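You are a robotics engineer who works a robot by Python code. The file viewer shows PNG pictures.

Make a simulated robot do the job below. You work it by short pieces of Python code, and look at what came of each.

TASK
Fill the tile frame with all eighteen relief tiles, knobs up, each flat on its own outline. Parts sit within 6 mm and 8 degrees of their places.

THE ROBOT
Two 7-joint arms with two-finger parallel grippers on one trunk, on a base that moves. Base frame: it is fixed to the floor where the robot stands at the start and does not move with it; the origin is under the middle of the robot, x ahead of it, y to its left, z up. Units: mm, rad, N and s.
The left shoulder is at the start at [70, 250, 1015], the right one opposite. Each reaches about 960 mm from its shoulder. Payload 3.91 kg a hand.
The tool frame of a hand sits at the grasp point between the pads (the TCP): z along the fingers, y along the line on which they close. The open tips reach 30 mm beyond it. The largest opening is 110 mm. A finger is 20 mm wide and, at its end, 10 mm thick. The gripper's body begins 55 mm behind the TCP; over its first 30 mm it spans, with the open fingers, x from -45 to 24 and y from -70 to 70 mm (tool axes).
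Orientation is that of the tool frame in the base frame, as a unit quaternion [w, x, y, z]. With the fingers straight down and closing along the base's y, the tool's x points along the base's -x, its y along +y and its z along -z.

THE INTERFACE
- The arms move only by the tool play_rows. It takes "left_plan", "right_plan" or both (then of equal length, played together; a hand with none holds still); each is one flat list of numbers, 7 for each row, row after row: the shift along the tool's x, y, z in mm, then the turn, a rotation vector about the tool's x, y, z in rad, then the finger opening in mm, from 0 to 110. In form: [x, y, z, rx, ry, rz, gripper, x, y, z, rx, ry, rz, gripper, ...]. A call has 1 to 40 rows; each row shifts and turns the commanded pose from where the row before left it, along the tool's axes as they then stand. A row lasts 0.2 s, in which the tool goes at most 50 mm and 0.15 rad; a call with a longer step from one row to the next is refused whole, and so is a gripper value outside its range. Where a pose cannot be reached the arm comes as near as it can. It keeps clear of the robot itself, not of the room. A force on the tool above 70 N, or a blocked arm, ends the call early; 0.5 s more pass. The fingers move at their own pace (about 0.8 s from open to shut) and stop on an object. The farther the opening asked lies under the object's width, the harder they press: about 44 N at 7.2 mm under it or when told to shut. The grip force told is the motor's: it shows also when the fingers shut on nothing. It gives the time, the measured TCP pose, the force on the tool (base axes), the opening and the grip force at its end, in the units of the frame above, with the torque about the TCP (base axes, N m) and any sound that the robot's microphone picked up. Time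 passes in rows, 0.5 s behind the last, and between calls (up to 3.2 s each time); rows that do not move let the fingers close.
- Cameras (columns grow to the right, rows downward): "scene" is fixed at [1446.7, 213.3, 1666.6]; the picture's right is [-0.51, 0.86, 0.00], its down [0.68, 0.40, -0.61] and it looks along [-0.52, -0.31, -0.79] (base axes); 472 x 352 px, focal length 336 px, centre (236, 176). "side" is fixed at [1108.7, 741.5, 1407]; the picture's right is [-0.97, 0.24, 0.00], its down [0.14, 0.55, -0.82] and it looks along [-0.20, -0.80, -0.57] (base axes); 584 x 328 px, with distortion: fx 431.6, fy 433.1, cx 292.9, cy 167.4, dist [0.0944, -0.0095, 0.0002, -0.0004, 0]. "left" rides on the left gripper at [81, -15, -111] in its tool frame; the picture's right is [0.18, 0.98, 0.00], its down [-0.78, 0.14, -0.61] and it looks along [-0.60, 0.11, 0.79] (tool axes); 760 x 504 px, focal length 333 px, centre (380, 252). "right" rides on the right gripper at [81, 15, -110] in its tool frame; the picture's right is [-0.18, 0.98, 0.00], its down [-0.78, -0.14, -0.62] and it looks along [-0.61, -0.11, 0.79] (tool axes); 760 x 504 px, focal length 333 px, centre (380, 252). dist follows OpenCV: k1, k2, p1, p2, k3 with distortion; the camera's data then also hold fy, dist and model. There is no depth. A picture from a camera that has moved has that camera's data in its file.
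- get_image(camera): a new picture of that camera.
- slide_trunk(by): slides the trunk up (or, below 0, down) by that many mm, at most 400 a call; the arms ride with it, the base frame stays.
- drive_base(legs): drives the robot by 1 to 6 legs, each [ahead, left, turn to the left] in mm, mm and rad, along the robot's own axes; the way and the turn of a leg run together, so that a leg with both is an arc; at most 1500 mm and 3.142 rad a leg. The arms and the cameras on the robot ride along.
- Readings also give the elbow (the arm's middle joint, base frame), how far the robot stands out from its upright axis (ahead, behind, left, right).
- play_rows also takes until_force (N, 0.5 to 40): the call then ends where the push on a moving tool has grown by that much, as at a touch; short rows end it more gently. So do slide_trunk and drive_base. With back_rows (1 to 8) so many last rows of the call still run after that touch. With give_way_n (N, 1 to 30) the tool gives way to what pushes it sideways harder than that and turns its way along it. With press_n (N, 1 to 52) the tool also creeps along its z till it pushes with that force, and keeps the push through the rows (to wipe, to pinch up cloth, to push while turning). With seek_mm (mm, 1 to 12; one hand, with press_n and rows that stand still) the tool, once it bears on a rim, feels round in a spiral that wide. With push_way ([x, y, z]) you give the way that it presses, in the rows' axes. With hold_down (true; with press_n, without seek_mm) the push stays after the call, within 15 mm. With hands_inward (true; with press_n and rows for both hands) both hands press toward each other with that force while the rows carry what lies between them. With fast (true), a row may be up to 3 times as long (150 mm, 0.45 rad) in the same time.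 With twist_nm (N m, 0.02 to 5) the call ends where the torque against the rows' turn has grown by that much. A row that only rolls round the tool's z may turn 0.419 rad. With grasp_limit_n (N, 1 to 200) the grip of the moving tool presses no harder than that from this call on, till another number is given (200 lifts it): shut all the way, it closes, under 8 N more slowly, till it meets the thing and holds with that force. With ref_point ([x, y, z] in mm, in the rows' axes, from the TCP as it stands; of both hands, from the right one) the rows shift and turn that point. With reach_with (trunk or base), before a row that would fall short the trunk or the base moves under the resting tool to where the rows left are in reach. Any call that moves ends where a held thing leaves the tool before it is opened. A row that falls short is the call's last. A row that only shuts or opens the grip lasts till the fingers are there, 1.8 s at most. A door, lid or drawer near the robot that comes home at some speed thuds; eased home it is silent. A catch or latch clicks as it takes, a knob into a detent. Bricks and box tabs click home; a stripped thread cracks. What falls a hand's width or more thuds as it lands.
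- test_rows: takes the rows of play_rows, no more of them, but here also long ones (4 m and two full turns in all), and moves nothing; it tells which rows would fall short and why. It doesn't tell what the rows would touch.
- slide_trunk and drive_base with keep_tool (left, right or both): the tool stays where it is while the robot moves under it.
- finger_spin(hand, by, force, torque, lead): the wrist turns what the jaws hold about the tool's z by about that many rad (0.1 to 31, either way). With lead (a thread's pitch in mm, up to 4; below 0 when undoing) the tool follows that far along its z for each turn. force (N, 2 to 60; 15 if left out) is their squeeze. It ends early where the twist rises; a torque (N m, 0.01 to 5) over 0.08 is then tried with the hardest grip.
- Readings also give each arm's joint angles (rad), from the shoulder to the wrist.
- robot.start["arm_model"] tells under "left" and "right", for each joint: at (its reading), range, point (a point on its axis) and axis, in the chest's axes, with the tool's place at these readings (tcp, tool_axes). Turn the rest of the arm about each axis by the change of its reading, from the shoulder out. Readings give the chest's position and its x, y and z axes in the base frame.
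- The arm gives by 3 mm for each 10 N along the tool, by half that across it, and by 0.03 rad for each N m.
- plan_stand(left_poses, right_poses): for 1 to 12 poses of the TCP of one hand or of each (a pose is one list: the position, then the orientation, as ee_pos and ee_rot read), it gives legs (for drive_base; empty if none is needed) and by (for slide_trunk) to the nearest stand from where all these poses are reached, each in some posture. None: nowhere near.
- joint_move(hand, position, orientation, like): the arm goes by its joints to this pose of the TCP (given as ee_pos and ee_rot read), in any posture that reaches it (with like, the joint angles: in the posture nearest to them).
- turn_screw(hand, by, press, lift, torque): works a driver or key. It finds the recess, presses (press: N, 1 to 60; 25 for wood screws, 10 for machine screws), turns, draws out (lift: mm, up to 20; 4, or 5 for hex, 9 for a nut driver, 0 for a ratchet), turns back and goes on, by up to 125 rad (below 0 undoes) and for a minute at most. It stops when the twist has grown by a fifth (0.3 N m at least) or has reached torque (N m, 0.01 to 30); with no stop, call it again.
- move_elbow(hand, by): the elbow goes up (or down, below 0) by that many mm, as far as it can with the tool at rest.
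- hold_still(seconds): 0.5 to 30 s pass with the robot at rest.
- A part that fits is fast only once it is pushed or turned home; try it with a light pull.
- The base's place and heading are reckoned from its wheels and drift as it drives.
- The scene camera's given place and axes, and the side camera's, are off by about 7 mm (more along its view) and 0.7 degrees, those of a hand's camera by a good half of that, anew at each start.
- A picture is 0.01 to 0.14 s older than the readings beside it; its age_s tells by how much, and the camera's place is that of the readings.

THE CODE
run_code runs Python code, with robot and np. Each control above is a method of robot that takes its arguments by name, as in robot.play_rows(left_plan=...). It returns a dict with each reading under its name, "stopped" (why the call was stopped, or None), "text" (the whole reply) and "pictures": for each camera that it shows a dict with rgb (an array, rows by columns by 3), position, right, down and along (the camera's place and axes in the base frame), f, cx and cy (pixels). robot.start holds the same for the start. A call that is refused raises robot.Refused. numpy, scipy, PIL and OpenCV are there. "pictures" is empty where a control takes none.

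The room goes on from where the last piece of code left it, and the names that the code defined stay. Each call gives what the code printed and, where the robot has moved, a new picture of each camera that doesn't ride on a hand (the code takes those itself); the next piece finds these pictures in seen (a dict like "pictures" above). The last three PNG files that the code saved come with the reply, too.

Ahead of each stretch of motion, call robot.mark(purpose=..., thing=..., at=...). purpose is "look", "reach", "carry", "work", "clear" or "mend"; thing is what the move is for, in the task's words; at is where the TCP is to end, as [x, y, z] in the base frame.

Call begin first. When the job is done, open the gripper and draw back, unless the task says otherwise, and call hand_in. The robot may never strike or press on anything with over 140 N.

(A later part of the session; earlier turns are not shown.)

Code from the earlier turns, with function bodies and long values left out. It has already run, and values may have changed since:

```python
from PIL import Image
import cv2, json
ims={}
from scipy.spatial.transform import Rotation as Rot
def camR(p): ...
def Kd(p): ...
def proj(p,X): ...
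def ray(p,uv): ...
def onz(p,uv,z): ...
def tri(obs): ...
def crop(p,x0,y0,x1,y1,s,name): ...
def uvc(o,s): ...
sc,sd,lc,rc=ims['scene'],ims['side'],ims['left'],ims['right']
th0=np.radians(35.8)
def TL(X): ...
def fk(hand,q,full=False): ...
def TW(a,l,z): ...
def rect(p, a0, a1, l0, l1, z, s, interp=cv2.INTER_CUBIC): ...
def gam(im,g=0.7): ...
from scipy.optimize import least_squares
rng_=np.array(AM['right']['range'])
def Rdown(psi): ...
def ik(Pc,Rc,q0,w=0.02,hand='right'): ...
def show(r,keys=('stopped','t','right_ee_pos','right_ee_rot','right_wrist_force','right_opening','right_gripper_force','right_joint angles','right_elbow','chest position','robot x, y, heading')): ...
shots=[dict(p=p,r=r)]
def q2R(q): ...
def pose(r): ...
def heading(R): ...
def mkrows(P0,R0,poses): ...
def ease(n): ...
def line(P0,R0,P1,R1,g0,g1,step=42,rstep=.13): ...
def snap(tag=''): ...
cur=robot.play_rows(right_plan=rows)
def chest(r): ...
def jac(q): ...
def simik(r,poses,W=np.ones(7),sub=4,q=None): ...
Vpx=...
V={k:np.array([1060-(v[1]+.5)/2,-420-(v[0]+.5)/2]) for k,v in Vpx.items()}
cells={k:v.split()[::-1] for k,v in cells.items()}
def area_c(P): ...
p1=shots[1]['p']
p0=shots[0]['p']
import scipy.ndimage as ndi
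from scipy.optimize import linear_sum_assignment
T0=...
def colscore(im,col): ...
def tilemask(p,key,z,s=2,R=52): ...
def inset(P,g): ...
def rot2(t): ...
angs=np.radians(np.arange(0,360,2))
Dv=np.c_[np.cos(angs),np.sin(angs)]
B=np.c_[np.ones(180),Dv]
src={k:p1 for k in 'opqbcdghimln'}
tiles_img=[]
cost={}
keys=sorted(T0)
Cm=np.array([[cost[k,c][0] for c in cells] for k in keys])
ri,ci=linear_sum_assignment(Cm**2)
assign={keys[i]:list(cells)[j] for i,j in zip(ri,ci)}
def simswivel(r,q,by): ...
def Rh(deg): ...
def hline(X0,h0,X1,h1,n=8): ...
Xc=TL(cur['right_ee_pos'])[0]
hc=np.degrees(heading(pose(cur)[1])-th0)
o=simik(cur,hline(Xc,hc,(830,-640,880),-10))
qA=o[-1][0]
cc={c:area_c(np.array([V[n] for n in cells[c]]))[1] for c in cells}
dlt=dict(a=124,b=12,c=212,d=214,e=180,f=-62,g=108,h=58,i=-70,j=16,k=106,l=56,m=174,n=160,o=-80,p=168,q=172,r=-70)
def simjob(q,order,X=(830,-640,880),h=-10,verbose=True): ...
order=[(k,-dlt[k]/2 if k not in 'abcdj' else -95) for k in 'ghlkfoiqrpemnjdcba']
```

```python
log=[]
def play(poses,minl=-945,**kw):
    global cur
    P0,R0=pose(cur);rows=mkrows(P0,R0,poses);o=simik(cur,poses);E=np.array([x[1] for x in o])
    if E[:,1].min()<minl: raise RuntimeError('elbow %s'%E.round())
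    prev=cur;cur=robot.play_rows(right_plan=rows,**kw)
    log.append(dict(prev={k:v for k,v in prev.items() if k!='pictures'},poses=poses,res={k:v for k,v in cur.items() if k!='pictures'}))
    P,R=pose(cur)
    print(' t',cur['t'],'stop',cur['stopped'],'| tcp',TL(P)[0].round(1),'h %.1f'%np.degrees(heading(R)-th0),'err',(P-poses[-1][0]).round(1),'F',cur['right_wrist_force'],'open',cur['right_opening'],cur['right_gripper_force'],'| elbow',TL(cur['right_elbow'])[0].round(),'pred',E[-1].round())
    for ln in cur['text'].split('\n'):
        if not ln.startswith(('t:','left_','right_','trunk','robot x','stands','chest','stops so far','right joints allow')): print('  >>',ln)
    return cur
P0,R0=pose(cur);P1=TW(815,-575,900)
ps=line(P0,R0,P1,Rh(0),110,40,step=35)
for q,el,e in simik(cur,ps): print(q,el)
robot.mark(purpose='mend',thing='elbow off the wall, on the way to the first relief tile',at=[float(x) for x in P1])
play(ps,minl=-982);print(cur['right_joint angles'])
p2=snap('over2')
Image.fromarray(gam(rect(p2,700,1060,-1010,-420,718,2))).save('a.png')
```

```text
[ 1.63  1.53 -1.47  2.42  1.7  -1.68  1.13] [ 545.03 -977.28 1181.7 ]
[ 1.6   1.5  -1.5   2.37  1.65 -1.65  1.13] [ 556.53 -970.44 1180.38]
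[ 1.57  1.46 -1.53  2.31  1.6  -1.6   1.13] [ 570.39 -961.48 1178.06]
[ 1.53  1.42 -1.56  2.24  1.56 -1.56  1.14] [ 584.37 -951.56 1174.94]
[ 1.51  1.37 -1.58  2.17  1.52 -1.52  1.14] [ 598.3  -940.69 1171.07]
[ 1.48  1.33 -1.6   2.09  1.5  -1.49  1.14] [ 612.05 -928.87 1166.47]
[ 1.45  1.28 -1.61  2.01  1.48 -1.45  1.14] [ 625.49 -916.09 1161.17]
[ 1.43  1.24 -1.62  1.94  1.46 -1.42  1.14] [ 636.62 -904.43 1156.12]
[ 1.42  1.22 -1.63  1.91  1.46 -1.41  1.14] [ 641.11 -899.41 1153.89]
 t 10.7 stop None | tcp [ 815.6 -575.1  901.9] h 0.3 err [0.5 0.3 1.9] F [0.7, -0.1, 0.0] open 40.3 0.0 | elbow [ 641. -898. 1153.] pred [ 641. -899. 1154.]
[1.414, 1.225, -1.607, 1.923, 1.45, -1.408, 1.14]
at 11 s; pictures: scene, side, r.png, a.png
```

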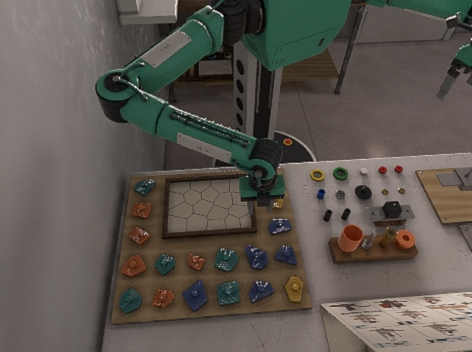

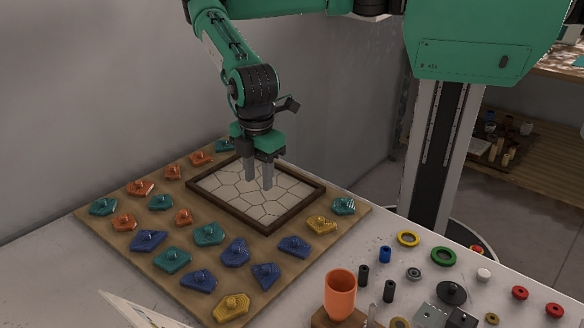

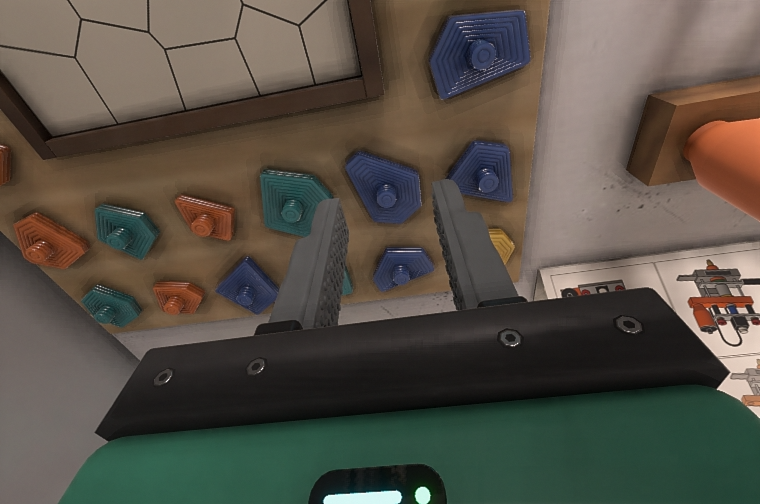

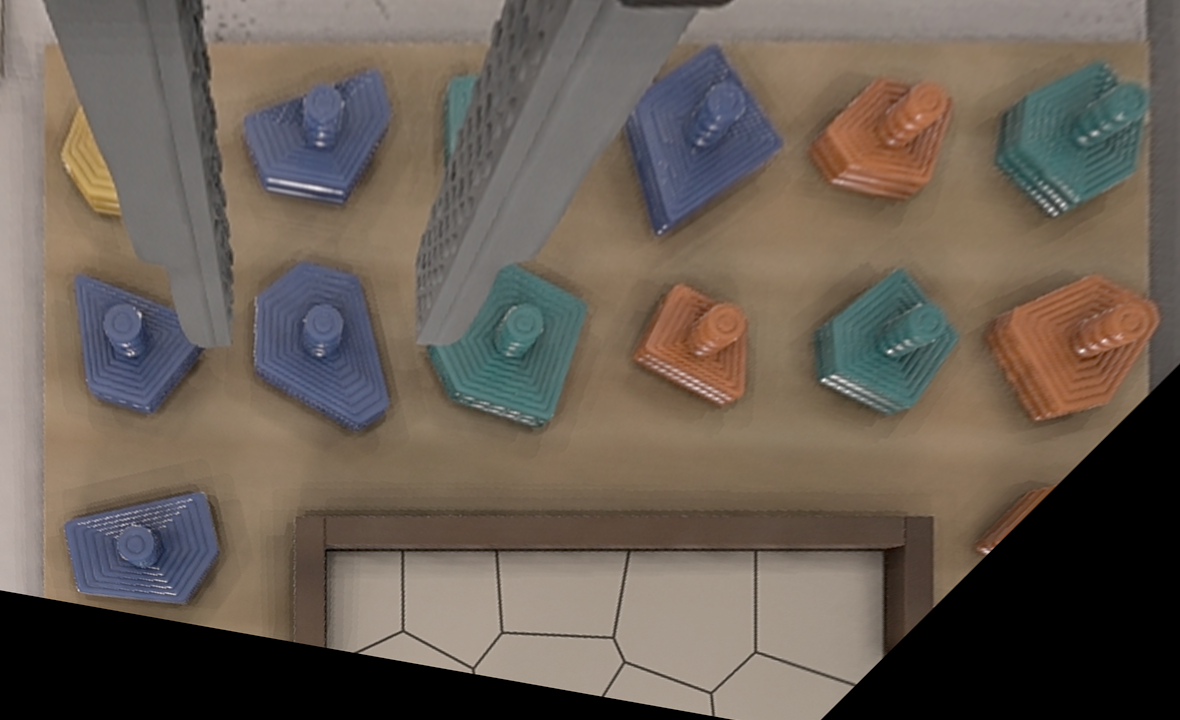

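```python
rr=robot.get_image(camera='right');print({k:v for k,v in rr.items() if k not in('pictures',)},{k:v for k,v in rr['pictures']['right'].items() if k!='rgb'})
pp=rr['pictures']['right'];print(pp['position']-p2['position'],np.abs(pp['rgb'].astype(int)-p2['rgb']).mean())
for s in shots:
    P,R=pose(s['r']);print(R.T@(s['p']['position']-P),(R.T@camR(s['p']).T).T.ravel().round(3),s['p']['age_s'])
edges=set()
for c,vs in cells.items():
    for i in range(len(vs)):
        e=tuple(sorted((vs[i],vs[(i+1)%len(vs)])))
        if len(e[0])==1 or len(e[1])==1: edges.add(e)
edges=sorted(edges);print(len(edges))
def corr(p,cal,dp=None):
    R=camR(p).T;pos=p['position']+R@cal[:3];R2=R@Rot.from_rotvec(cal[3:6]).as_matrix()
    if dp is not None: pos=pos+dp[:3];R2=Rot.from_rotvec(dp[3:6]).as_matrix()@R2
    q=dict(p);q.update(position=pos,right=R2[:,0],down=R2[:,1],along=R2[:,2])
    if len(cal)>6:q['f']=p['f']*(1+cal[6])
    return q
def samp(im,uv): return cv2.remap(im,uv[...,0].astype(np.float32),uv[...,1].astype(np.float32),cv2.INTER_CUBIC,borderValue=0)
def measure_lines(p,zf,win=4.):
    im=p['rgb'].astype(np.float32);out=[]
    for e in edges:
        a,b=V[e[0]],V[e[1]];Ln=np.linalg.norm(b-a)
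        if Ln<6:continue
        t=np.arange(3,Ln-2.9,2.)/Ln;X=a+(b-a)*t[:,None];Xw=TW(X[:,0],X[:,1],np.full(len(t),zf))
        if (((Xw-p['position'])@p['along'])<30).any():continue
        uv=proj(p,Xw);ue=proj(p,TW([a[0],b[0]],[a[1],b[1]],[zf,zf]));d=ue[1]-ue[0];d/=np.linalg.norm(d);n=np.array([-d[1],d[0]])
        W=win+4;s=np.arange(-W,W+.01,.25)
        ok=(uv[:,0]>W+2)&(uv[:,0]<758-W)&(uv[:,1]>W+1)&(uv[:,1]<330)
        if not ok.any():continue
        uv=uv[ok];G=uv[:,None,:]+s[None,:,None]*n
        pr=(samp(im,G)+samp(im,G+d*.8)+samp(im,G-d*.8))/3;g=pr.mean(-1)
        for i in range(len(uv)):
            gi=g[i];mid=np.abs(s)<=win;j=np.argmin(np.where(mid,gi,1e9));c0=s[j]
            lft=(s<c0-2.5)&(s>=c0-4);rgt=(s>c0+2.5)&(s<=c0+4)
            if not(lft.any() and rgt.any()):continue
            cl,cr=pr[i][lft].mean(0),pr[i][rgt].mean(0);bl,br=cl.mean(),cr.mean()
            if min(bl,br)<55 or abs(bl-br)>.12*bl or gi[j]>.8*min(bl,br):continue
            ch=(cl+cr)/(cl+cr).sum()
            if not(.345<ch[0]<.40 and .27<ch[2]<.32):continue
            m=np.abs(s-c0)<=2.5;bg=bl+(br-bl)*(s-c0+3.25)/6.5;w=np.maximum(0,bg-gi-.2*(bg[j]-gi[j]))*m
            out.append((e,uv[i]+n*(w@s)/w.sum()))
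    return out
cal=np.zeros(7);zf=720.
for s in shots:
    s['lines']=measure_lines(corr(s['p'],cal),718,win=5);print(len(s['lines']))
def drawpts(p,pts,sc_=2):
    im=cv2.resize(gam(p['rgb']),None,fx=sc_,fy=sc_,interpolation=cv2.INTER_CUBIC)
    for u in pts: cv2.circle(im,tuple(((np.array(u)+.5)*sc_-.5).round().astype(int).tolist()),1,(255,0,0),-1)
    return im
Image.fromarray(np.vstack([drawpts(s['p'],[u for e,u in s['lines']])[:420,:1000] for s in shots])).save('a.png')
```

```text
{'stopped': None, 'text': 'taken', 'taken': ''} {'position': array([ 923.6,  -24.4, 1012.7]), 'right': array([-0.43,  0.9 ,  0.  ]), 'down': array([0.71, 0.34, 0.62]), 'along': array([ 0.56,  0.27, -0.79]), 'f': 332.7, 'cx': 380.0, 'cy': 252.0, 'age_s': 0.015}
[0. 0. 0.] 7.889832219437483
[  80.54   14.5  -110.35] [-0.18  0.98  0.   -0.78 -0.14 -0.62 -0.61 -0.11  0.79] 0.039
[  79.67   15.56 -109.92] [-0.18  0.98 -0.   -0.78 -0.14 -0.61 -0.6  -0.11  0.79] 0.04
[  80.08   15.93 -111.19] [-0.18  0.98  0.   -0.78 -0.14 -0.61 -0.6  -0.11  0.79] 0.015
38
298
640
170
at 11 s; pictures: a.png
```

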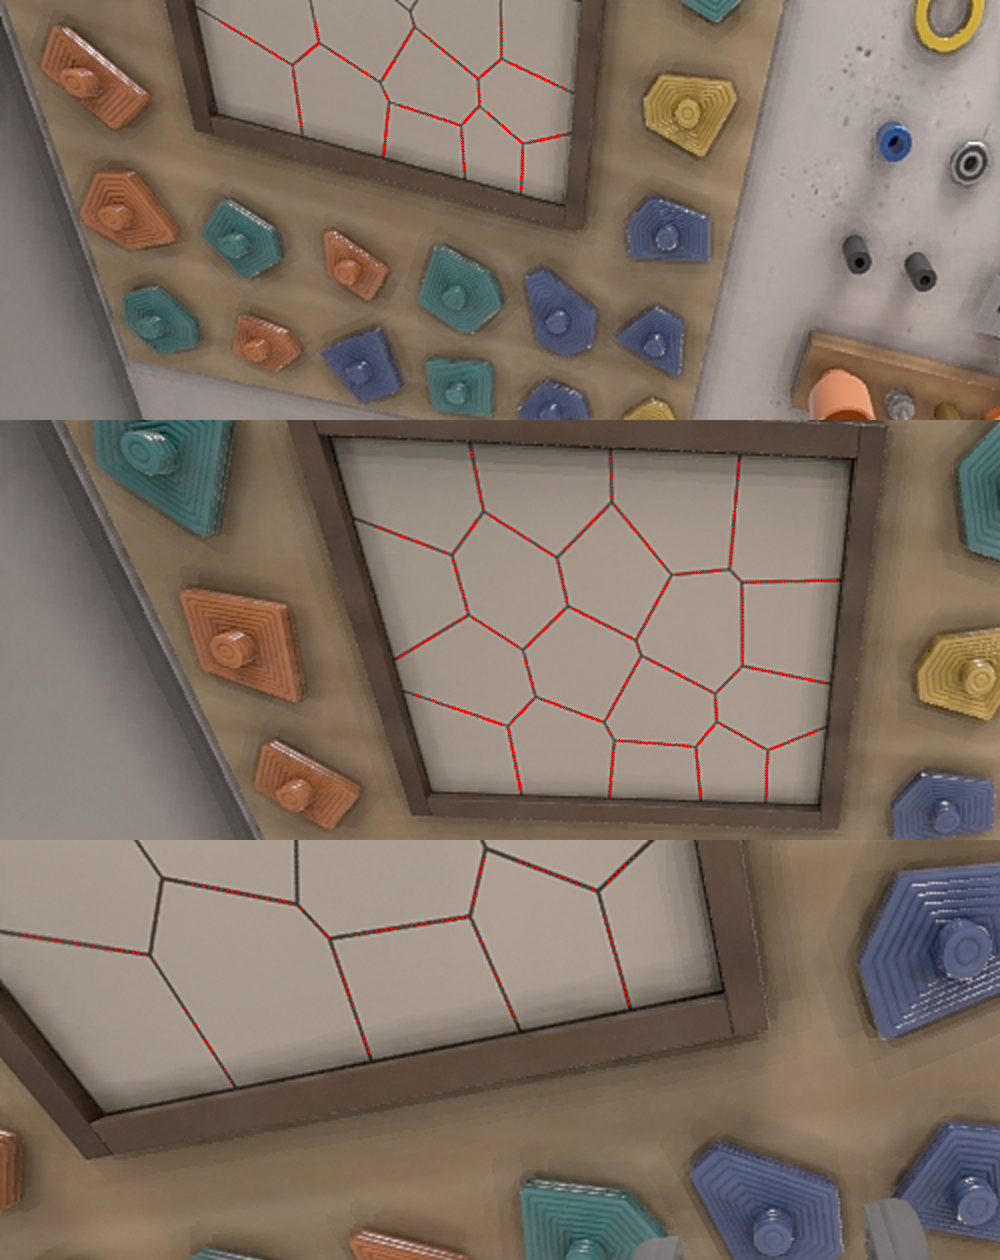

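```python
vn=[k for k in V if k not in('TL','TR','BL','BR')]
V0={k:v.copy() for k,v in V.items()}
extra=[]   # (shot index, point name, uv)
PT={}
def bundle(use,sp=.5,sr=.0015,verbose=True,fixf=True):
    global cal,zf,tilt
    pn=list(PT);nv=len(vn)
    x0=np.r_[cal,zf,tilt,np.concatenate([V[k] for k in vn]),np.concatenate([PT[k] for k in pn]) if pn else [],np.concatenate([shots[i].get('dp',np.zeros(6)) for i in use])]
    pre={}
    for i in use:
        Ls=shots[i].get('lines',[])
        if len(Ls):
            cnt={}
            for e,u in Ls:cnt[e]=cnt.get(e,0)+1
            pre[i]=(np.array([vn.index(e[0]) for e,u in Ls]),np.array([vn.index(e[1]) for e,u in Ls]),np.array([u for e,u in Ls]),np.array([min(1,(4/cnt[e])**.5) for e,u in Ls]))
    def unpack(x):
        o=10;Vx=x[o:o+2*nv].reshape(-1,2);o+=2*nv;Px=x[o:o+3*len(pn)].reshape(-1,3);o+=3*len(pn)
        return x[:7],x[7],x[8:10],Vx,Px,x[o:].reshape(-1,6)
    def f(x,parts=False):
        c,z,tl,Vx,Px,dp=unpack(x);W=TW(Vx[:,0],Vx[:,1],z+(Vx-[684,-718])@tl);res=[];st=[]
        for j,i in enumerate(use):
            p=corr(shots[i]['p'],c,dp[j])
            if i in pre:
                ia,ib,u,w=pre[i];Cc=(W-p['position'])@camR(p).T;n=np.cross(Cc[ia],Cc[ib]);n/=np.linalg.norm(n[:,:2],axis=1,keepdims=True)
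                d=(n[:,0]*(u[:,0]-p['cx'])+n[:,1]*(u[:,1]-p['cy'])+n[:,2]*p['f']);res.append(d*w/.2);st.append((i,round(float(d.std()),2)))
            for (si,nm,u) in extra:
                if si==i: X=Px[pn.index(nm)];d=proj(p,TW(X[0],X[1],X[2]))[0]-u;res.append(d/.3);st.append((nm,d.round(1).tolist()))
            k=shots[i].get('loose',1)
            res+= [dp[j,:3]/sp/k,dp[j,3:]/sr/k]
        res+=[c[:3]/3,c[3:6]/.006,[c[6]/(1e-5 if fixf else .005)],tl/.003,((Vx-np.array([V0[k] for k in vn]))/8).ravel()]
        return st if parts else np.concatenate(res)
    s=least_squares(f,x0,loss='soft_l1',f_scale=2.,x_scale='jac')
    c,z,tl,Vx,Px,dp=unpack(s.x);cal=c.copy();zf=z;tilt=tl.copy()
    for k,v in zip(vn,Vx):V[k]=v.copy()
    for k,v in zip(pn,Px):PT[k]=v.copy()
    for j,i in enumerate(use):shots[i]['dp']=dp[j].copy()
    cov=np.linalg.pinv(s.jac.T@s.jac);sd_=np.sqrt(np.diag(cov))
    if verbose:
        print('cal',cal[:3],np.degrees(cal[3:6]),cal[6].round(4),'sd',sd_[:3],np.degrees(sd_[3:6]),'zf %.1f +-%.1f'%(zf,sd_[7]),'tilt',tilt*1000,'cost',s.cost)
        print([x for x in f(s.x,True)])
        for j,i in enumerate(use):print(i,dp[j,:3],dp[j,3:]*1000)
tilt=np.zeros(2);shots[1]['loose']=3
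bundle([0,1,2])
for s in shots: s['lines']=measure_lines(corr(s['p'],cal,s['dp']),zf,win=2.5)
bundle([0,1,2])
def cam(i): return corr(shots[i]['p'],cal,shots[i].get('dp'))
rowsI=[]
for i in range(3):
    rowsI.append(np.hstack([gam(rect(cam(i),T0[k][0]-20,T0[k][0]+20,T0[k][1]-20,T0[k][1]+20,745,6)) for k in 'pihgfd']))
Image.fromarray(np.vstack(rowsI)).save('a.png')
```

```text
cal [-1.48 -0.01 -0.07] [-0.17 -0.01 -0.03] 0.0 sd [1.64 2.27 2.58] [0.18 0.2  0.25] zf 729.2 +-3.4 tilt [ 0.41 -0.67] cost 24.002686396083686
[(0, 0.06), (1, 0.05), (2, 0.26)]
0 [0.04 0.08 0.09] [ 0.27 -0.54 -0.17]
1 [0.6  0.23 0.18] [-0.24 -2.83  0.22]
2 [-0.12 -0.1  -0.11] [0.12 0.73 0.17]
cal [-1.54 -0.02 -0.08] [-0.17  0.   -0.03] 0.0 sd [1.61 2.26 2.57] [0.17 0.19 0.24] zf 729.0 +-3.4 tilt [ 0.42 -0.72] cost 8.846060682668071
[(0, 0.05), (1, 0.05), (2, 0.04)]
0 [0.05 0.08 0.09] [ 0.22 -0.57 -0.21]
1 [0.55 0.21 0.13] [-0.29 -3.    0.22]
2 [-0.13 -0.1  -0.11] [0.19 0.76 0.22]
at 11 s; pictures: a.png
```

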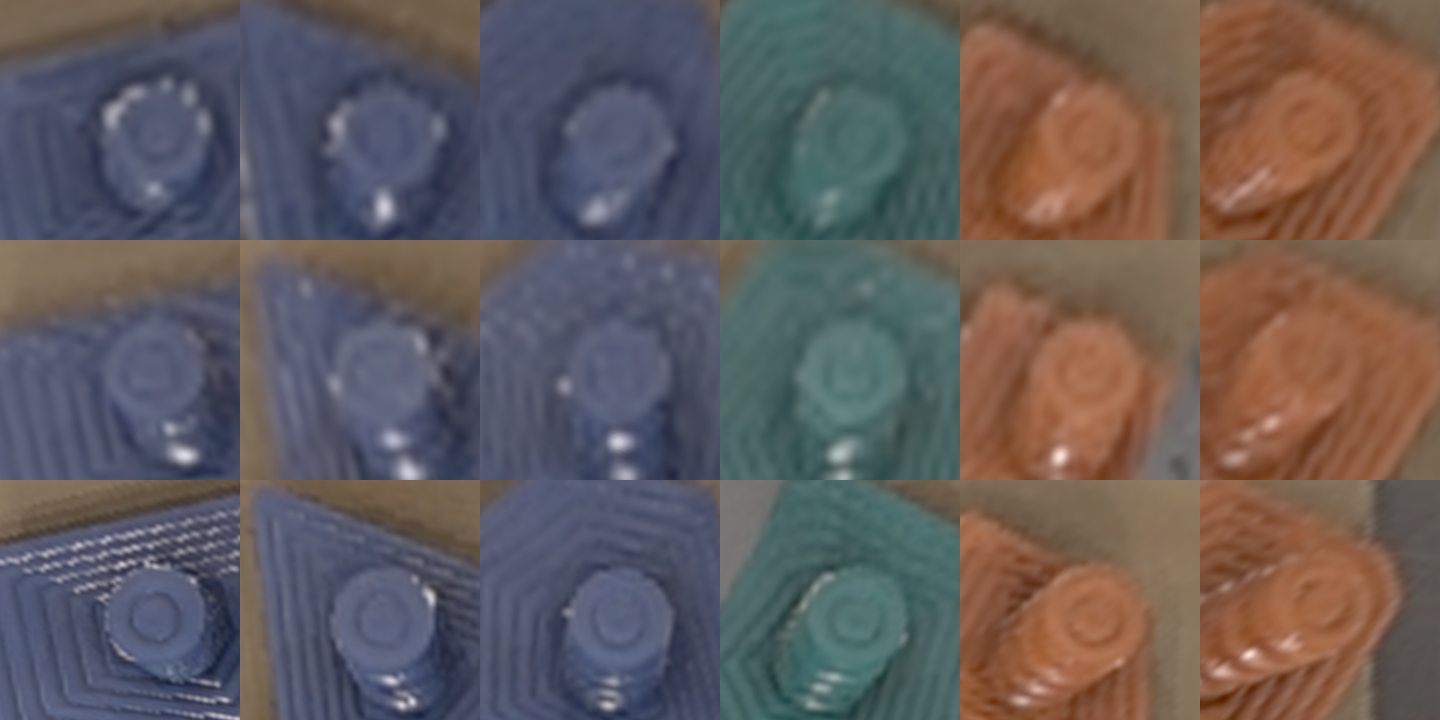

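```python
kp={0:dict(p=(157,133),i=(147,133),h=(140,137),g=(138,137),f=(130,134),d=(110,122)),1:dict(p=(152,130),i=(142,130),h=(139,130),g=(133,129),f=(126,130)),2:dict(p=(152,135),i=(141,139),h=(138,137),g=(137,138),f=(132,140),d=(122,123))}
extra=[]
for i,dd in kp.items():
    for k,(u,v) in dd.items():
        X=np.array([T0[k][0]+20-(v+.5)/6,T0[k][1]+20-(u+.5)/6,745]);PT['k'+k]=X
        extra.append((i,'k'+k,proj(cam(i),TW(*X))[0]))
bundle([0,1,2]);print(PT)
def ikpose(r,P,R,q):
    C,RC=chest(r);T,_,_,_=jac(np.array(r['right_joint angles'],float));off=RC.T@(pose(r)[0]-C)-T
    Pc=RC.T@(P-C)-off;Rc=RC.T@R;return Pc,Rc
def iklow(r,X,h,q6min=-1.93,ell=None):
    C,RC=chest(r);Pc,Rc=ikpose(r,TW(*X),Rh(h),None)
    lo=rng_[:,0]+.08;hi=rng_[:,1]-.04;lo[5]=q6min;lo[2]=-1.2;hi[2]=1.5;lo[4]=-.05;hi[4]=1.7;hi[1]=1.35;hi[5]=-.5;lo[1]=.15
    def f(q):
        T,R,J,pts=jac(q);return np.r_[T-Pc,300*Rot.from_matrix(R@Rc.T).as_rotvec(),.004*(pts[3,2]+500)]
    best=None
    for q7 in (.4-np.radians(h),.4-np.radians(h)+2*np.pi,.4-np.radians(h)-2*np.pi):
        if abs(q7)>3.8: continue
        s=least_squares(f,np.clip([.2,.5,.3,1.7,.4,-1.85,q7],lo+.01,hi-.01),bounds=(lo,hi))
        e=np.linalg.norm(s.fun[:6])
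        if best is None or e<best[1]-.5:best=(s.x,e)
    return best
def jpath(r,q1,q0=None,n=12):
    C,RC=chest(r);q0=np.array(r['right_joint angles']) if q0 is None else q0;out=[]
    for t in np.linspace(0,1,n):
        T,R,J,pts=jac(q0+(q1-q0)*t);out.append(np.r_[TL(C+RC@T)[0],np.degrees(np.arccos(-(RC@R)[2,2])),TL(C+RC@pts[3])[0]])
    return np.array(out)
q,e=iklow(cur,(885,-581,835),-29);print(q,e);print(jpath(cur,q).round())
for k in 'hgqp':
  for hp in(-dlt[k],-dlt[k]/2,0):
    a,l,_=T0[k];q,e=iklow(cur,(a,l,835),hp);c=cc[assign[k]];hq=hp+dlt[k]
    o=simik(cur,hline((a,l,835),hp,(a,l,765),hp,2)+hline((a,l,765),hp,(a,l,810),hp,2)+hline((a,l,810),hp,(*c,810),hq,12),q=q,sub=5)
    print(k,hp,q,round(e,1),o[0][1].round(),o[-1][1].round(),o[-1][0])
```

```text
cal [-2.17 -0.05 -0.12] [-0.16  0.06  0.06] 0.0 sd [1.59 2.25 2.57] [0.16 0.18 0.24] zf 728.3 +-3.2 tilt [ 1.24 -1.16] cost 13.370575865987465
[(0, 0.05), ('kp', [0.1, 0.1]), ('ki', [0.1, -0.3]), ('kh', [-0.0, 0.1]), ('kg', [0.1, -0.0]), ('kf', [0.1, -0.4]), ('kd', [0.0, -0.2]), (1, 0.05), ('kp', [0.1, 0.1]), ('ki', [0.2, -0.1]), ('kh', [0.2, -0.2]), ('kg', [0.1, -0.1]), ('kf', [0.0, -0.1]), (2, 0.04), ('kp', [-0.1, -0.1]), ('ki', [-0.1, 0.2]), ('kh', [-0.1, 0.0]), ('kg', [-0.1, 0.1]), ('kf', [0.0, 0.3]), ('kd', [0.0, 0.1])]
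0 [0.13 0.11 0.12] [-0.14 -0.73 -0.12]
1 [ 1.09 -0.02  0.17] [-0.58 -1.51  1.23]
2 [-0.26 -0.07 -0.14] [ 0.69  0.64 -0.02]
{'kp': array([ 783.03, -495.92,  746.75]), 'ki': array([ 882.55, -490.4 ,  747.58]), 'kh': array([ 883.35, -581.19,  746.19]), 'kg': array([ 882.15, -671.85,  747.84]), 'kf': array([ 881.86, -761.89,  747.84]), 'kd': array([ 882.09, -943.3 ,  747.93])}
[ 0.48  0.69 -0.24  1.63  0.78 -1.93  1.18] 0.005479099482133751
code17:27: RuntimeWarning: invalid value encountered in arccos
  T,R,J,pts=jac(q0+(q1-q0)*t);out.append(np.r_[TL(C+RC@T)[0],np.degrees(np.arccos(-(RC@R)[2,2])),TL(C+RC@pts[3])[0]])
[[ 812. -574.  904.    0.  640. -899. 1153.]
 [ 826. -558.  910.    3.  651. -886. 1138.]
 [ 839. -542.  914.    5.  659. -872. 1121.]
 [ 851. -529.  917.    7.  664. -860. 1101.]
 [ 861. -518.  918.    8.  667. -847. 1080.]
 [ 870. -512.  917.    9.  667. -836. 1057.]
 [ 878. -510.  913.    9.  664. -825. 1033.]
 [ 884. -513.  906.    9.  657. -816. 1008.]
 [ 888. -522.  895.    7.  647. -807.  983.]
 [ 890. -536.  880.    6.  634. -800.  958.]
 [ 888. -555.  861.    3.  618. -794.  934.]
 [ 881. -580.  837.   nan  598. -788.  910.]]
h -58 [ 0.49  0.69 -0.25  1.62  0.78 -1.93  1.69] 0.0 [ 590. -785.  901.] [ 374. -989. 1004.] [-0.71  0.98  0.58  2.06  1.08 -1.59  0.56]
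h -29.0 [ 0.49  0.69 -0.25  1.62  0.78 -1.93  1.18] 0.0 [ 590. -785.  901.] [ 374. -989. 1004.] [-0.71  0.98  0.58  2.06  1.08 -1.59  0.05]
h 0 [ 0.49  0.69 -0.25  1.62  0.78 -1.93  0.67] 0.0 [ 590. -785.  901.] [ 374. -989. 1004.] [-0.71  0.98  0.58  2.06  1.08 -1.59 -0.46]
g -108 [ 0.35  0.76 -0.04  1.62  0.78 -1.93  2.39] 0.0 [ 559. -825.  901.] [ 457. -983. 1028.] [-0.44  1.16  0.25  1.97  1.14 -1.52  0.7 ]
g -54.0 [ 0.35  0.76 -0.04  1.62  0.78 -1.93  1.45] 0.0 [ 559. -825.  901.] [ 457. -983. 1028.] [-0.44  1.16  0.25  1.97  1.14 -1.52 -0.24]
g 0 [ 0.35  0.76 -0.04  1.62  0.78 -1.93  0.51] 0.0 [ 559. -825.  901.] [ 457. -983. 1028.] [-0.44  1.16  0.25  1.97  1.14 -1.52 -1.18]
q -172 [ 0.37  0.77 -0.55  2.17  0.91 -1.93 -2.  ] 0.0 [ 560. -826.  902.] [ 719. -654. 1320.] [ 2.04  0.46 -3.29  2.13  0.37 -0.17 -3.55]
q -86.0 [ 0.37  0.77 -0.56  2.17  0.91 -1.93  2.79] 0.0 [ 560. -826.  902.] [ 537. -979. 1143.] [ 0.27  1.51 -0.76  2.11  1.25 -1.2  -0.43]
q 0 [ 0.37  0.77 -0.56  2.17  0.91 -1.93  1.29] 0.0 [ 560. -826.  902.] [ 537. -979. 1143.] [ 0.27  1.51 -0.76  2.11  1.25 -1.2  -1.93]
p -168 [ 0.48  0.7  -0.49  1.9   0.88 -1.93 -2.29] 0.0 [ 586. -790.  901.] [ 650. -886. 1136.] [ 1.43  1.15 -2.76  2.41  0.3  -0.96 -4.03]
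p -84.0 [ 0.48  0.7  -0.49  1.9   0.88 -1.93  2.53] 0.0 [ 586. -790.  901.] [ 547. -929. 1351.] [-0.24  2.08 -0.93  2.27  1.08 -0.36 -0.2 ]
p 0 [ 0.48  0.7  -0.49  1.9   0.88 -1.93  1.06] 0.0 [ 586. -790.  901.] [ 547. -929. 1351.] [-0.24  2.08 -0.93  2.27  1.08 -0.36 -1.66]
at 11 s; pictures: none, as the robot has not moved
```

```python
def R2q(R): x,y,z,w=Rot.from_matrix(R).as_quat();return [float(w),float(x),float(y),float(z)]
def jmove(X,h,minz=815,like=None):
    global cur
    q,e=iklow(cur,X,h) if like is None else (like,0)
    if e>1: raise RuntimeError('ik %.1f'%e)
    jp=jpath(cur,q)
    if jp[:,5].min()<-935 or jp[:,2].min()<minz or jp[:,6].min()<830: raise RuntimeError('path\n%s'%jp.round())
    t0=cur['t'];cur=robot.joint_move(hand='right',position=[float(x) for x in TW(*X)],orientation=R2q(Rh(h)),like=[float(x) for x in q])
    P,R=pose(cur)
    print(' jm dt %.1f'%(cur['t']-t0),'stop',cur['stopped'],'| tcp',TL(P)[0].round(1),'h %.1f'%np.degrees(heading(R)-th0),'open',cur['right_opening'],'| elbow',TL(cur['right_elbow'])[0].round(),'pred',jp[-1,4:].round(),'dq',np.abs(np.array(cur['right_joint angles'])-q).max().round(2),'chest',cur['chest position'][2],'sag',jp[:,2].min().round())
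    for ln in cur['text'].split('\n'):
        if not ln.startswith(('t:','left_','right_','trunk','robot x','stands','chest','stops so far','right joints allow')): print('  >>',ln)
import warnings;warnings.filterwarnings('ignore')
robot.mark(purpose='reach',thing='blue relief tile (for outline 9)',at=[float(x) for x in TW(883.4,-581.2,765)])
jmove((883.4,-581.2,835),-29)
p3=snap('hov h');print(cur['right_joint angles'])
```

```text
jm dt 2.7 stop None | tcp [ 882.2 -580.5  835.1] h -29.0 open 40.3 | elbow [ 606. -803.  927.] pred [ 597. -790.  910.] dq 0.07 chest 1177.7 sag 837.0
[0.496, 0.752, -0.314, 1.632, 0.857, -1.881, 1.227]
at 13 s; pictures: scene, side, r.png
```

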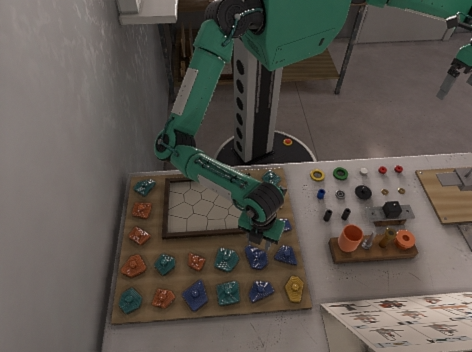

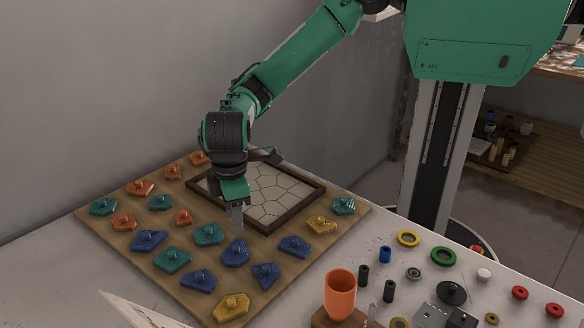

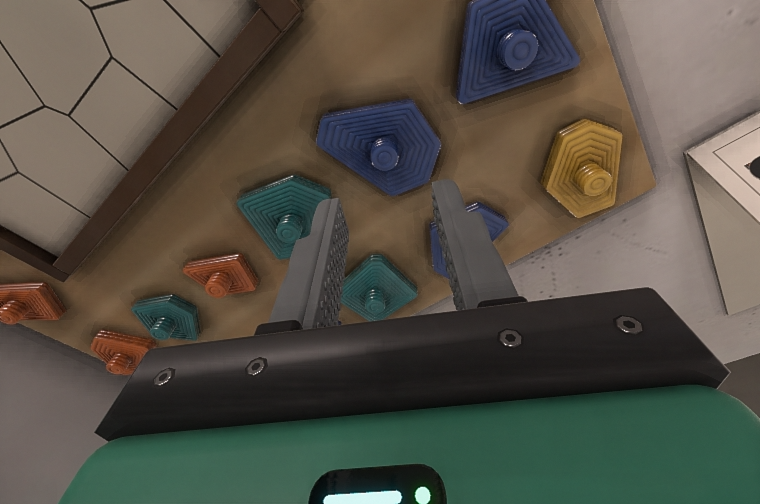

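```python
shots[3]['lines']=measure_lines(cam(3),zf,win=5)
def findknob(p,a,l,z,R=13,s=6,search=4,ret=False):
    im=rect(p,a-R,a+R,l-R,l+R,z,s).astype(np.float32);g=np.log(im.mean(-1)+5)
    g=np.minimum(g,np.median(g)+.45);g=cv2.GaussianBlur(g,(0,0),1.2)
    an=np.linspace(0,2*np.pi,48,endpoint=False);cs=np.c_[np.cos(an),np.sin(an)]
    d=np.arange(-search,search+.01,.2);DX,DY=np.meshgrid(d,d);c=np.c_[DX.ravel(),DY.ravel()]
    def ring(r): return samp(g,((c[:,None,:]+r*cs[None]+R)*s-.5))
    best=None
    for r in (3.4,3.7,4.0):
        v=(ring(r-1.3)+ring(r+1.3))/2-ring(r);sc_=np.clip(v,-.08,.08).mean(1)-.5*np.abs(ring(r+2.2)-ring(r+2.2).mean(1,keepdims=True)).mean(1)
        j=sc_.argmax()
        if best is None or sc_[j]>best[0]:best=(sc_[j],c[j],r)
    X=np.array([a-best[1][1],l-best[1][0],z])
    if ret:
        o=gam(im.clip(0,255)).copy();cc_=tuple(((best[1]+R)*s).astype(int).tolist());cv2.circle(o,cc_,2,(255,255,255),-1);cv2.circle(o,cc_,int(8.5*s),(255,255,255),1);return X,best[0],best[2],o
    return X,best[0],best[2]
ims_=[]
for k,(a,l) in dict(h=(883.4,-581.2),i=(882.5,-490.4),g=(882.1,-671.8),f=(881.9,-761.9),o=(978,-486),m=(978,-671)).items():
    X,s_,r_,o=findknob(cam(3),a,l,747,ret=True,R=16,search=6);print(k,X,round(s_,3),r_);ims_.append(o)
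Image.fromarray(np.hstack(ims_)).save('a.png')
crop(p3,290,80,500,260,6,'b.png')
P,R=pose(cur)
for sg in(1,-1): print(proj(cam(3),[P+R@[10,sg*20.15,30],P+R@[-10,sg*20.15,30],P+R@[10,sg*30.15,30]]))
```

```text
h [ 881.6 -579.2  747. ] 0.061 4.0
i [ 882.1 -489.4  747. ] 0.066 4.0
g [ 880.9 -669.8  747. ] 0.049 4.0
f [ 880.7 -760.3  747. ] 0.056 4.0
o [ 982.8 -482.6  747. ] 0.059 4.0
m [ 980.2 -670.6  747. ] 0.027 4.0
[[422.99 180.78]
 [427.05 217.38]
 [444.97 177.15]]
[[337.52 194.88]
 [347.63 229.51]
 [317.06 198.26]]
at 13 s; pictures: a.png, b.png
```

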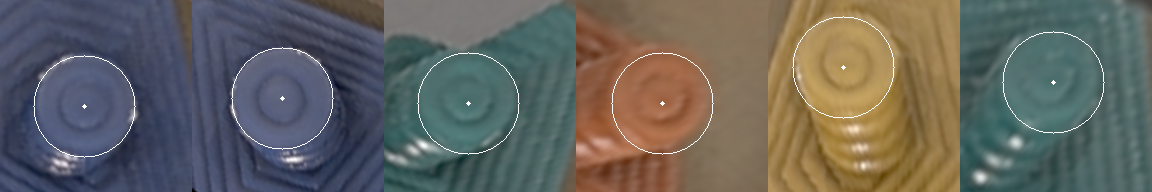

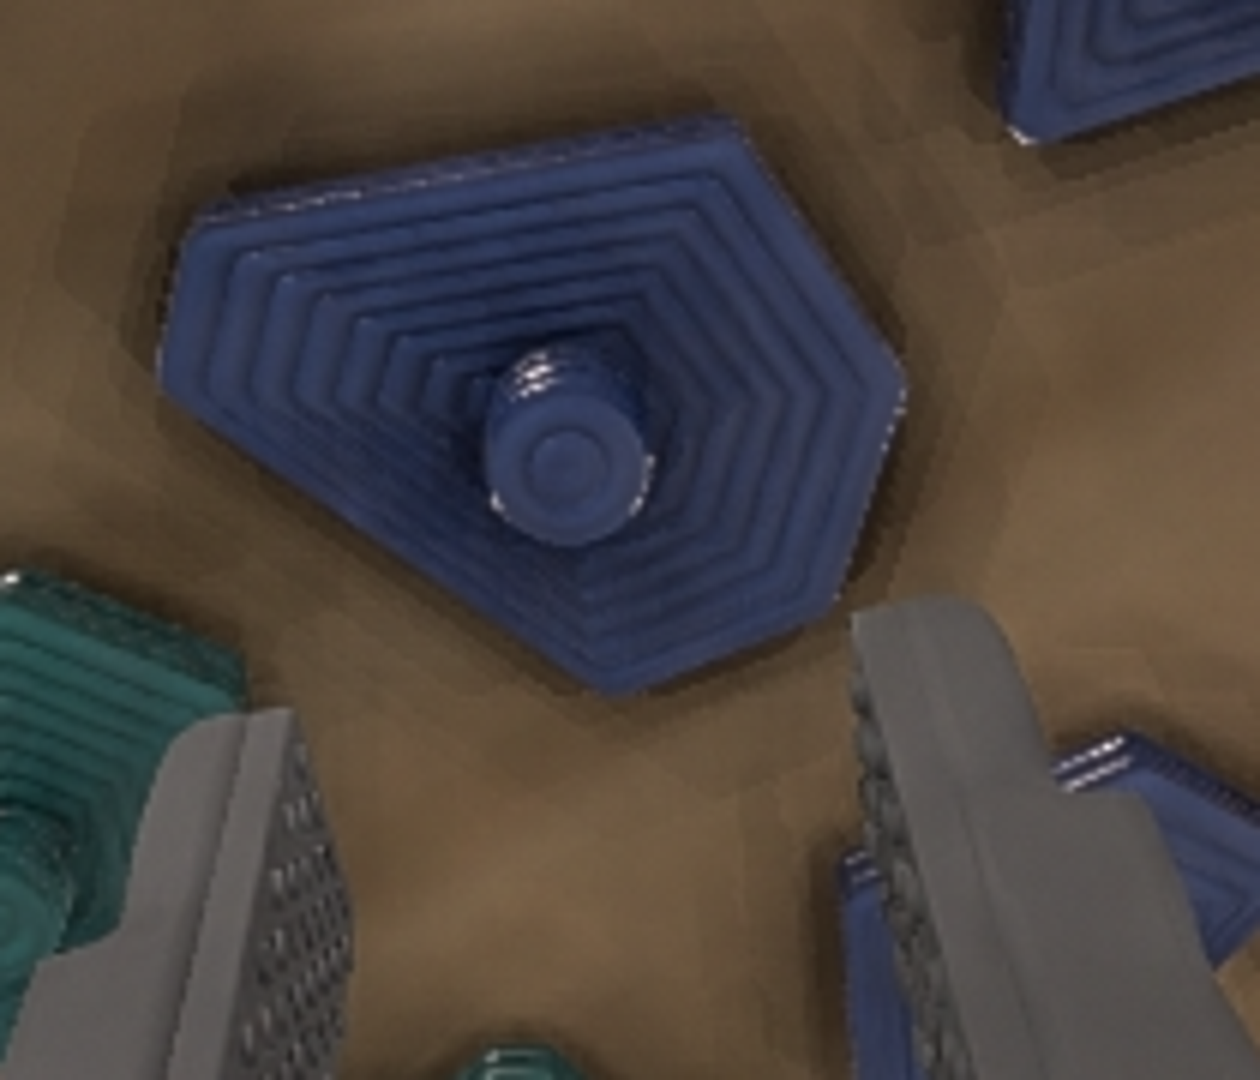

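```python
def cr(p,x0,y0,w,h,s): return cv2.resize(gam(p['rgb'][y0:y0+h,x0:x0+w],.6),None,fx=s,fy=s,interpolation=cv2.INTER_CUBIC)
Image.fromarray(np.vstack([np.hstack([cr(ims['right'],235,195,70,70,9),cr(ims['right'],490,155,70,70,9)]),np.hstack([cr(p2,305,185,70,70,9),cr(p2,410,170,70,70,9)])])).save('a.png')
```

```text
at 13 s; pictures: a.png
```

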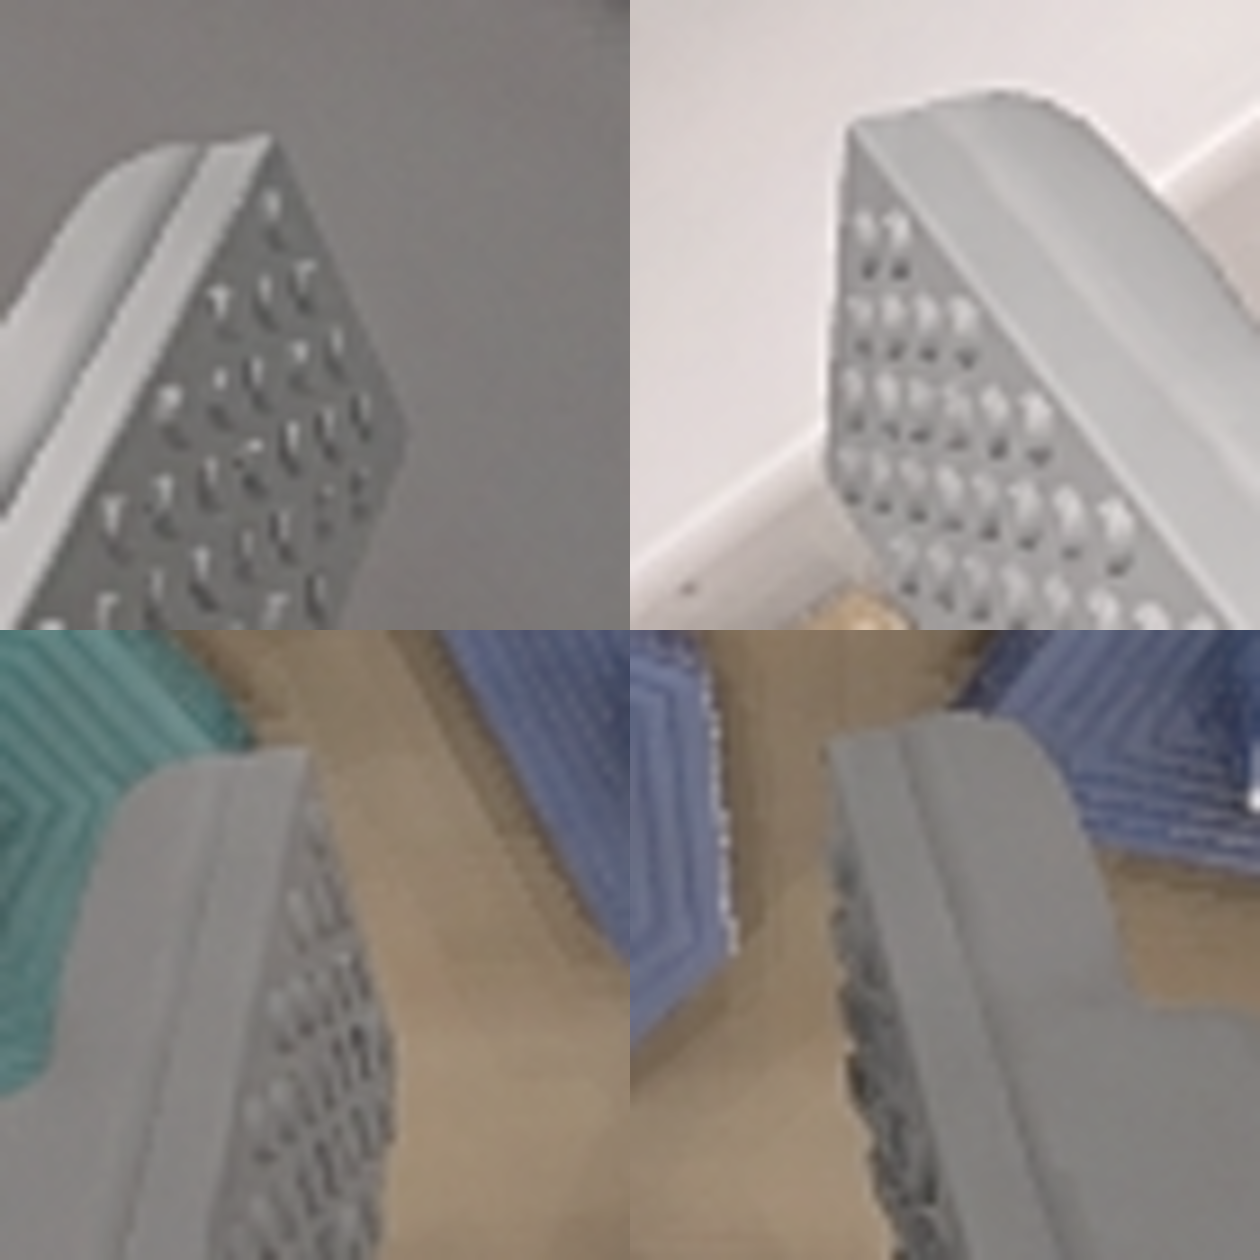

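```python
def mount():
    ps=[];Rs=[]
    for s in shots+[dict(p=ims['right'],r=robot.start)]:
        P,R=pose(s['r']);ps.append(R.T@(s['p']['position']-P));Rs.append(R.T@camR(s['p']).T)
    return np.array(ps),Rot.from_matrix(np.array(Rs)).mean().as_matrix()
ps_,RM=mount();PM=np.median(ps_,0);print(ps_,PM,RM.round(4).tolist())
ptool=dict(position=PM,right=RM[:,0],down=RM[:,1],along=RM[:,2],f=332.7,cx=380.,cy=252.)
tips=[(109.8,-1,1,(264.6,209.4)),(109.8,-1,-1,(280.1,242.9)),(109.8,1,1,(514.1,168.1)),(109.8,1,-1,(511.3,207.9)),(40.3,-1,1,(338.7,197.7)),(40.3,-1,-1,(348.8,233.4)),(40.3,1,1,(431.6,182.0))]
fing=np.array([10,.5,30.,0])
def tipres(c,fg):
    X=np.array([[sx*fg[0],sy*(o/2+fg[1]),fg[2]] for o,sy,sx,u in tips]);d=proj(corr(ptool,c),X)-np.array([t[3] for t in tips])
    w=np.array([1 if t[2]>0 else .4 for t in tips])[:,None]
    return np.r_[(d*w).ravel()/.4,(fg[:3]-[10,.5,30])/[.5,1,.7]]
s=least_squares(lambda x:np.r_[tipres(x[:6],x[6:]),x[:3]/10,x[3:6]/.006],np.r_[np.zeros(6),fing[:3]]);print(s.x[:3],np.degrees(s.x[3:6]),s.x[6:],s.fun)
import inspect
src_b=None
def bundle(use,sp=.5,sr=.0015,verbose=True,fixf=True):
    global cal,zf,tilt,fing
    pn=[k for k in PT if any(e[1]==k and e[0] in use for e in extra)];nv=len(vn)
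    x0=np.r_[cal,zf,tilt,fing[:3],np.concatenate([V[k] for k in vn]),np.concatenate([PT[k] for k in pn]) if pn else [],np.concatenate([shots[i].get('dp',np.zeros(6)) for i in use])]
    pre={};prx={}
    for i in use:
        Ls=shots[i].get('lines',[])
        if len(Ls):
            cnt={}
            for e,u in Ls:cnt[e]=cnt.get(e,0)+1
            pre[i]=(np.array([vn.index(e[0]) for e,u in Ls]),np.array([vn.index(e[1]) for e,u in Ls]),np.array([u for e,u in Ls]),np.array([min(1,(4/cnt[e])**.5) for e,u in Ls]))
        ex=[e for e in extra if e[0]==i]
        if ex: prx[i]=(np.array([pn.index(e[1]) for e in ex]),np.array([e[2] for e in ex]))
    V0a=np.array([V0[k] for k in vn])
    def unpack(x):
        o=13;Vx=x[o:o+2*nv].reshape(-1,2);o+=2*nv;Px=x[o:o+3*len(pn)].reshape(-1,3);o+=3*len(pn)
        return x[:7],x[7],x[8:10],x[10:13],Vx,Px,x[o:].reshape(-1,6)
    def f(x,parts=False):
        c,z,tl,fg,Vx,Px,dp=unpack(x);W=TW(Vx[:,0],Vx[:,1],z+(Vx-[684,-718])@tl);res=[];st=[]
        for j,i in enumerate(use):
            p=corr(shots[i]['p'],c,dp[j])
            if i in pre:
                ia,ib,u,w=pre[i];Cc=(W-p['position'])@camR(p).T;n=np.cross(Cc[ia],Cc[ib]);n/=np.linalg.norm(n[:,:2],axis=1,keepdims=True)
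                d=(n[:,0]*(u[:,0]-p['cx'])+n[:,1]*(u[:,1]-p['cy'])+n[:,2]*p['f']);res.append(d*w/.2);st.append((i,'L',len(d),round(float(d.std()),2)))
            if i in prx:
                X=Px[prx[i][0]];d=proj(p,TW(X[:,0],X[:,1],X[:,2]))-prx[i][1];res.append(d.ravel()/.3);st.append((i,'K',len(d),round(float(np.abs(d).max()),2)))
            k=shots[i].get('loose',1)
            res+= [dp[j,:3]/sp/k,dp[j,3:]/sr/k]
        res+=[c[:3]/[4,4,8],c[3:6]/.006,[c[6]/(1e-5 if fixf else .01)],tl/.003,((Vx-V0a)/8).ravel(),tipres(c,fg)]
        return st if parts else np.concatenate(res)
    s=least_squares(f,x0,loss='soft_l1',f_scale=2.,x_scale='jac',max_nfev=30)
    c,z,tl,fg,Vx,Px,dp=unpack(s.x);cal=c.copy();zf=z;tilt=tl.copy();fing=fg.copy()
    for k,v in zip(vn,Vx):V[k]=v.copy()
    for k,v in zip(pn,Px):PT[k]=v.copy()
    for j,i in enumerate(use):shots[i]['dp']=dp[j].copy()
    cov=np.linalg.pinv(s.jac.T@s.jac);sd_=np.sqrt(np.diag(cov))
    print('cal',cal[:3],np.degrees(cal[3:6]),cal[6].round(4),'sd',sd_[:3],np.degrees(sd_[3:6]),'zf %.1f +-%.1f'%(zf,sd_[7]),'tilt',tilt*1000,'fing',fing,'cost %.1f'%s.cost)
    if verbose:
        print(f(s.x,True))
        for j,i in enumerate(use):print(i,dp[j,:3],dp[j,3:]*1000)
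def addknobs(i,ks,search=4,thr=.035):
    global extra
    extra=[e for e in extra if not(e[0]==i and e[1][1:] in ks)]
    for k in ks:
        X0=PT.get('k'+k)
        if X0 is None: X0=np.array([KN[k][0],KN[k][1],zk])
        u=proj(cam(i),TW(*X0))[0]
        if not(15<u[0]<745 and 12<u[1]<310):continue
        X,s_,r_=findknob(cam(i),*X0,R=search+8,search=search)
        if s_>thr: extra.append((i,'k'+k,proj(cam(i),TW(*X))[0]));PT.setdefault('k'+k,X)
KN={k:np.array(v[:2],float)+[-4,0] for k,v in T0.items()};zk=747
addknobs(3,'higfo',search=6);addknobs(2,'phigfdenlk',search=6,thr=.03)
bundle([0,1,2,3])
for i in range(4): shots[i]['lines']=measure_lines(cam(i),zf,win=2.5)
bundle([0,1,2,3]);print(PT)
```

```text
[[  80.54   14.5  -110.35]
 [  79.67   15.56 -109.92]
 [  80.08   15.93 -111.19]
 [  80.32   15.02 -109.7 ]
 [  81.12   15.8  -108.84]] [  80.32   15.56 -109.92] [[-0.1785, -0.7756, -0.6054], [0.9839, -0.1405, -0.1102], [0.0004, -0.6154, 0.7882]]
[-4.76 -1.85  8.68] [0.02 0.06 0.13] [ 9.78  0.56 29.96] [ 0.36  0.43  0.11  0.53  0.2   0.43  0.11  0.15 -0.48 -0.85  0.08 -0.47 -0.2  -0.1  -0.43  0.06 -0.06 -0.48 -0.18  0.87  0.05  0.18  0.38]
cal [-4.65 -1.5   8.26] [0.13 0.01 0.18] 0.0 sd [0.33 0.54 0.89] [0.11 0.11 0.1 ] zf 719.5 +-1.3 tilt [ 1.13 -0.92] fing [ 9.82  0.67 29.92] cost 25.9
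[(0, 'L', 305, 0.05), (0, 'K', 6, 0.63), (1, 'L', 628, 0.05), (1, 'K', 5, 0.33), (2, 'L', 198, 0.04), (2, 'K', 8, 0.26), (3, 'L', 141, 0.04), (3, 'K', 5, 0.16)]
0 [ 0.18  0.01 -0.08] [-0.3  -0.14 -0.55]
1 [ 0.61 -0.37  0.48] [-1.06  0.21  1.47]
2 [-1.15 -0.27 -0.47] [0.74 2.35 0.09]
3 [0.32 0.55 0.51] [-0.29 -1.02 -0.03]
cal [-4.64 -1.5   8.26] [0.12 0.01 0.18] 0.0 sd [0.32 0.54 0.9 ] [0.11 0.11 0.1 ] zf 719.5 +-1.3 tilt [ 1.15 -0.93] fing [ 9.82  0.67 29.92] cost 26.0
[(0, 'L', 306, 0.05), (0, 'K', 6, 0.63), (1, 'L', 630, 0.05), (1, 'K', 5, 0.33), (2, 'L', 198, 0.04), (2, 'K', 8, 0.26), (3, 'L', 148, 0.04), (3, 'K', 5, 0.16)]
0 [ 0.18  0.01 -0.08] [-0.31 -0.13 -0.55]
1 [ 0.59 -0.36  0.48] [-1.08  0.2   1.47]
2 [-1.15 -0.27 -0.47] [0.75 2.34 0.08]
3 [0.32 0.56 0.51] [-0.3  -1.02 -0.02]
{'kp': array([ 784.25, -498.4 ,  737.69]), 'ki': array([ 884.51, -492.62,  737.55]), 'kh': array([ 883.94, -583.62,  737.33]), 'kg': array([ 882.35, -674.17,  738.8 ]), 'kf': array([ 881.81, -764.29,  739.08]), 'kd': array([ 881.97, -946.07,  738.39]), 'ko': array([1395.61, -367.22,  242.24]), 'ke': array([ 15579.05, -30329.88, -26221.08]), 'kk': array([ 26399.51, -31103.86, -26972.81])}
at 13 s; pictures: none, as the robot has not moved
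```

```python
for k in('ko','ke','kk'):PT.pop(k)
extra=[e for e in extra if e[1] in PT];zk=738.2
# frame inner rectangle from the calibrated overview picture
im=gam(rect(cam(1),570,800,-870,-565,zf,4));Image.fromarray(im).save('a.png')
print({k:V[k].round(1).tolist() for k in V})
```

```text
{'TL': [785.8, -579.8], 'TR': [785.8, -855.8], 'BR': [581.8, -855.8], 'BL': [581.8, -579.8], 't1': [785.8, -623.0], 't2': [785.9, -668.1], 't3': [785.4, -732.4], 't4': [785.7, -792.9], 'l1': [725.4, -581.0], 'l2': [701.1, -580.0], 'l3': [641.2, -579.7], 'b1': [581.5, -643.9], 'b2': [581.6, -710.9], 'b3': [581.8, -783.4], 'r1': [713.4, -855.6], 'r2': [695.5, -855.3], 'r3': [619.7, -856.2], 'A': [745.1, -623.1], 'B': [726.7, -657.0], 'C': [744.1, -670.9], 'D': [741.5, -724.6], 'E': [729.8, -729.9], 'F': [714.6, -771.6], 'G': [734.5, -792.8], 'H': [708.7, -657.7], 'I': [691.1, -641.0], 'J': [687.1, -702.7], 'K': [678.4, -705.3], 'L': [686.4, -774.3], 'M': [667.6, -802.8], 'N': [660.7, -743.6], 'O': [635.8, -746.2], 'P': [636.5, -804.9], 'Q': [614.7, -782.6], 'R': [608.0, -712.7], 'S': [642.2, -682.1], 'T': [638.3, -649.1], 'U': [644.6, -642.1]}
at 13 s; pictures: a.png
```

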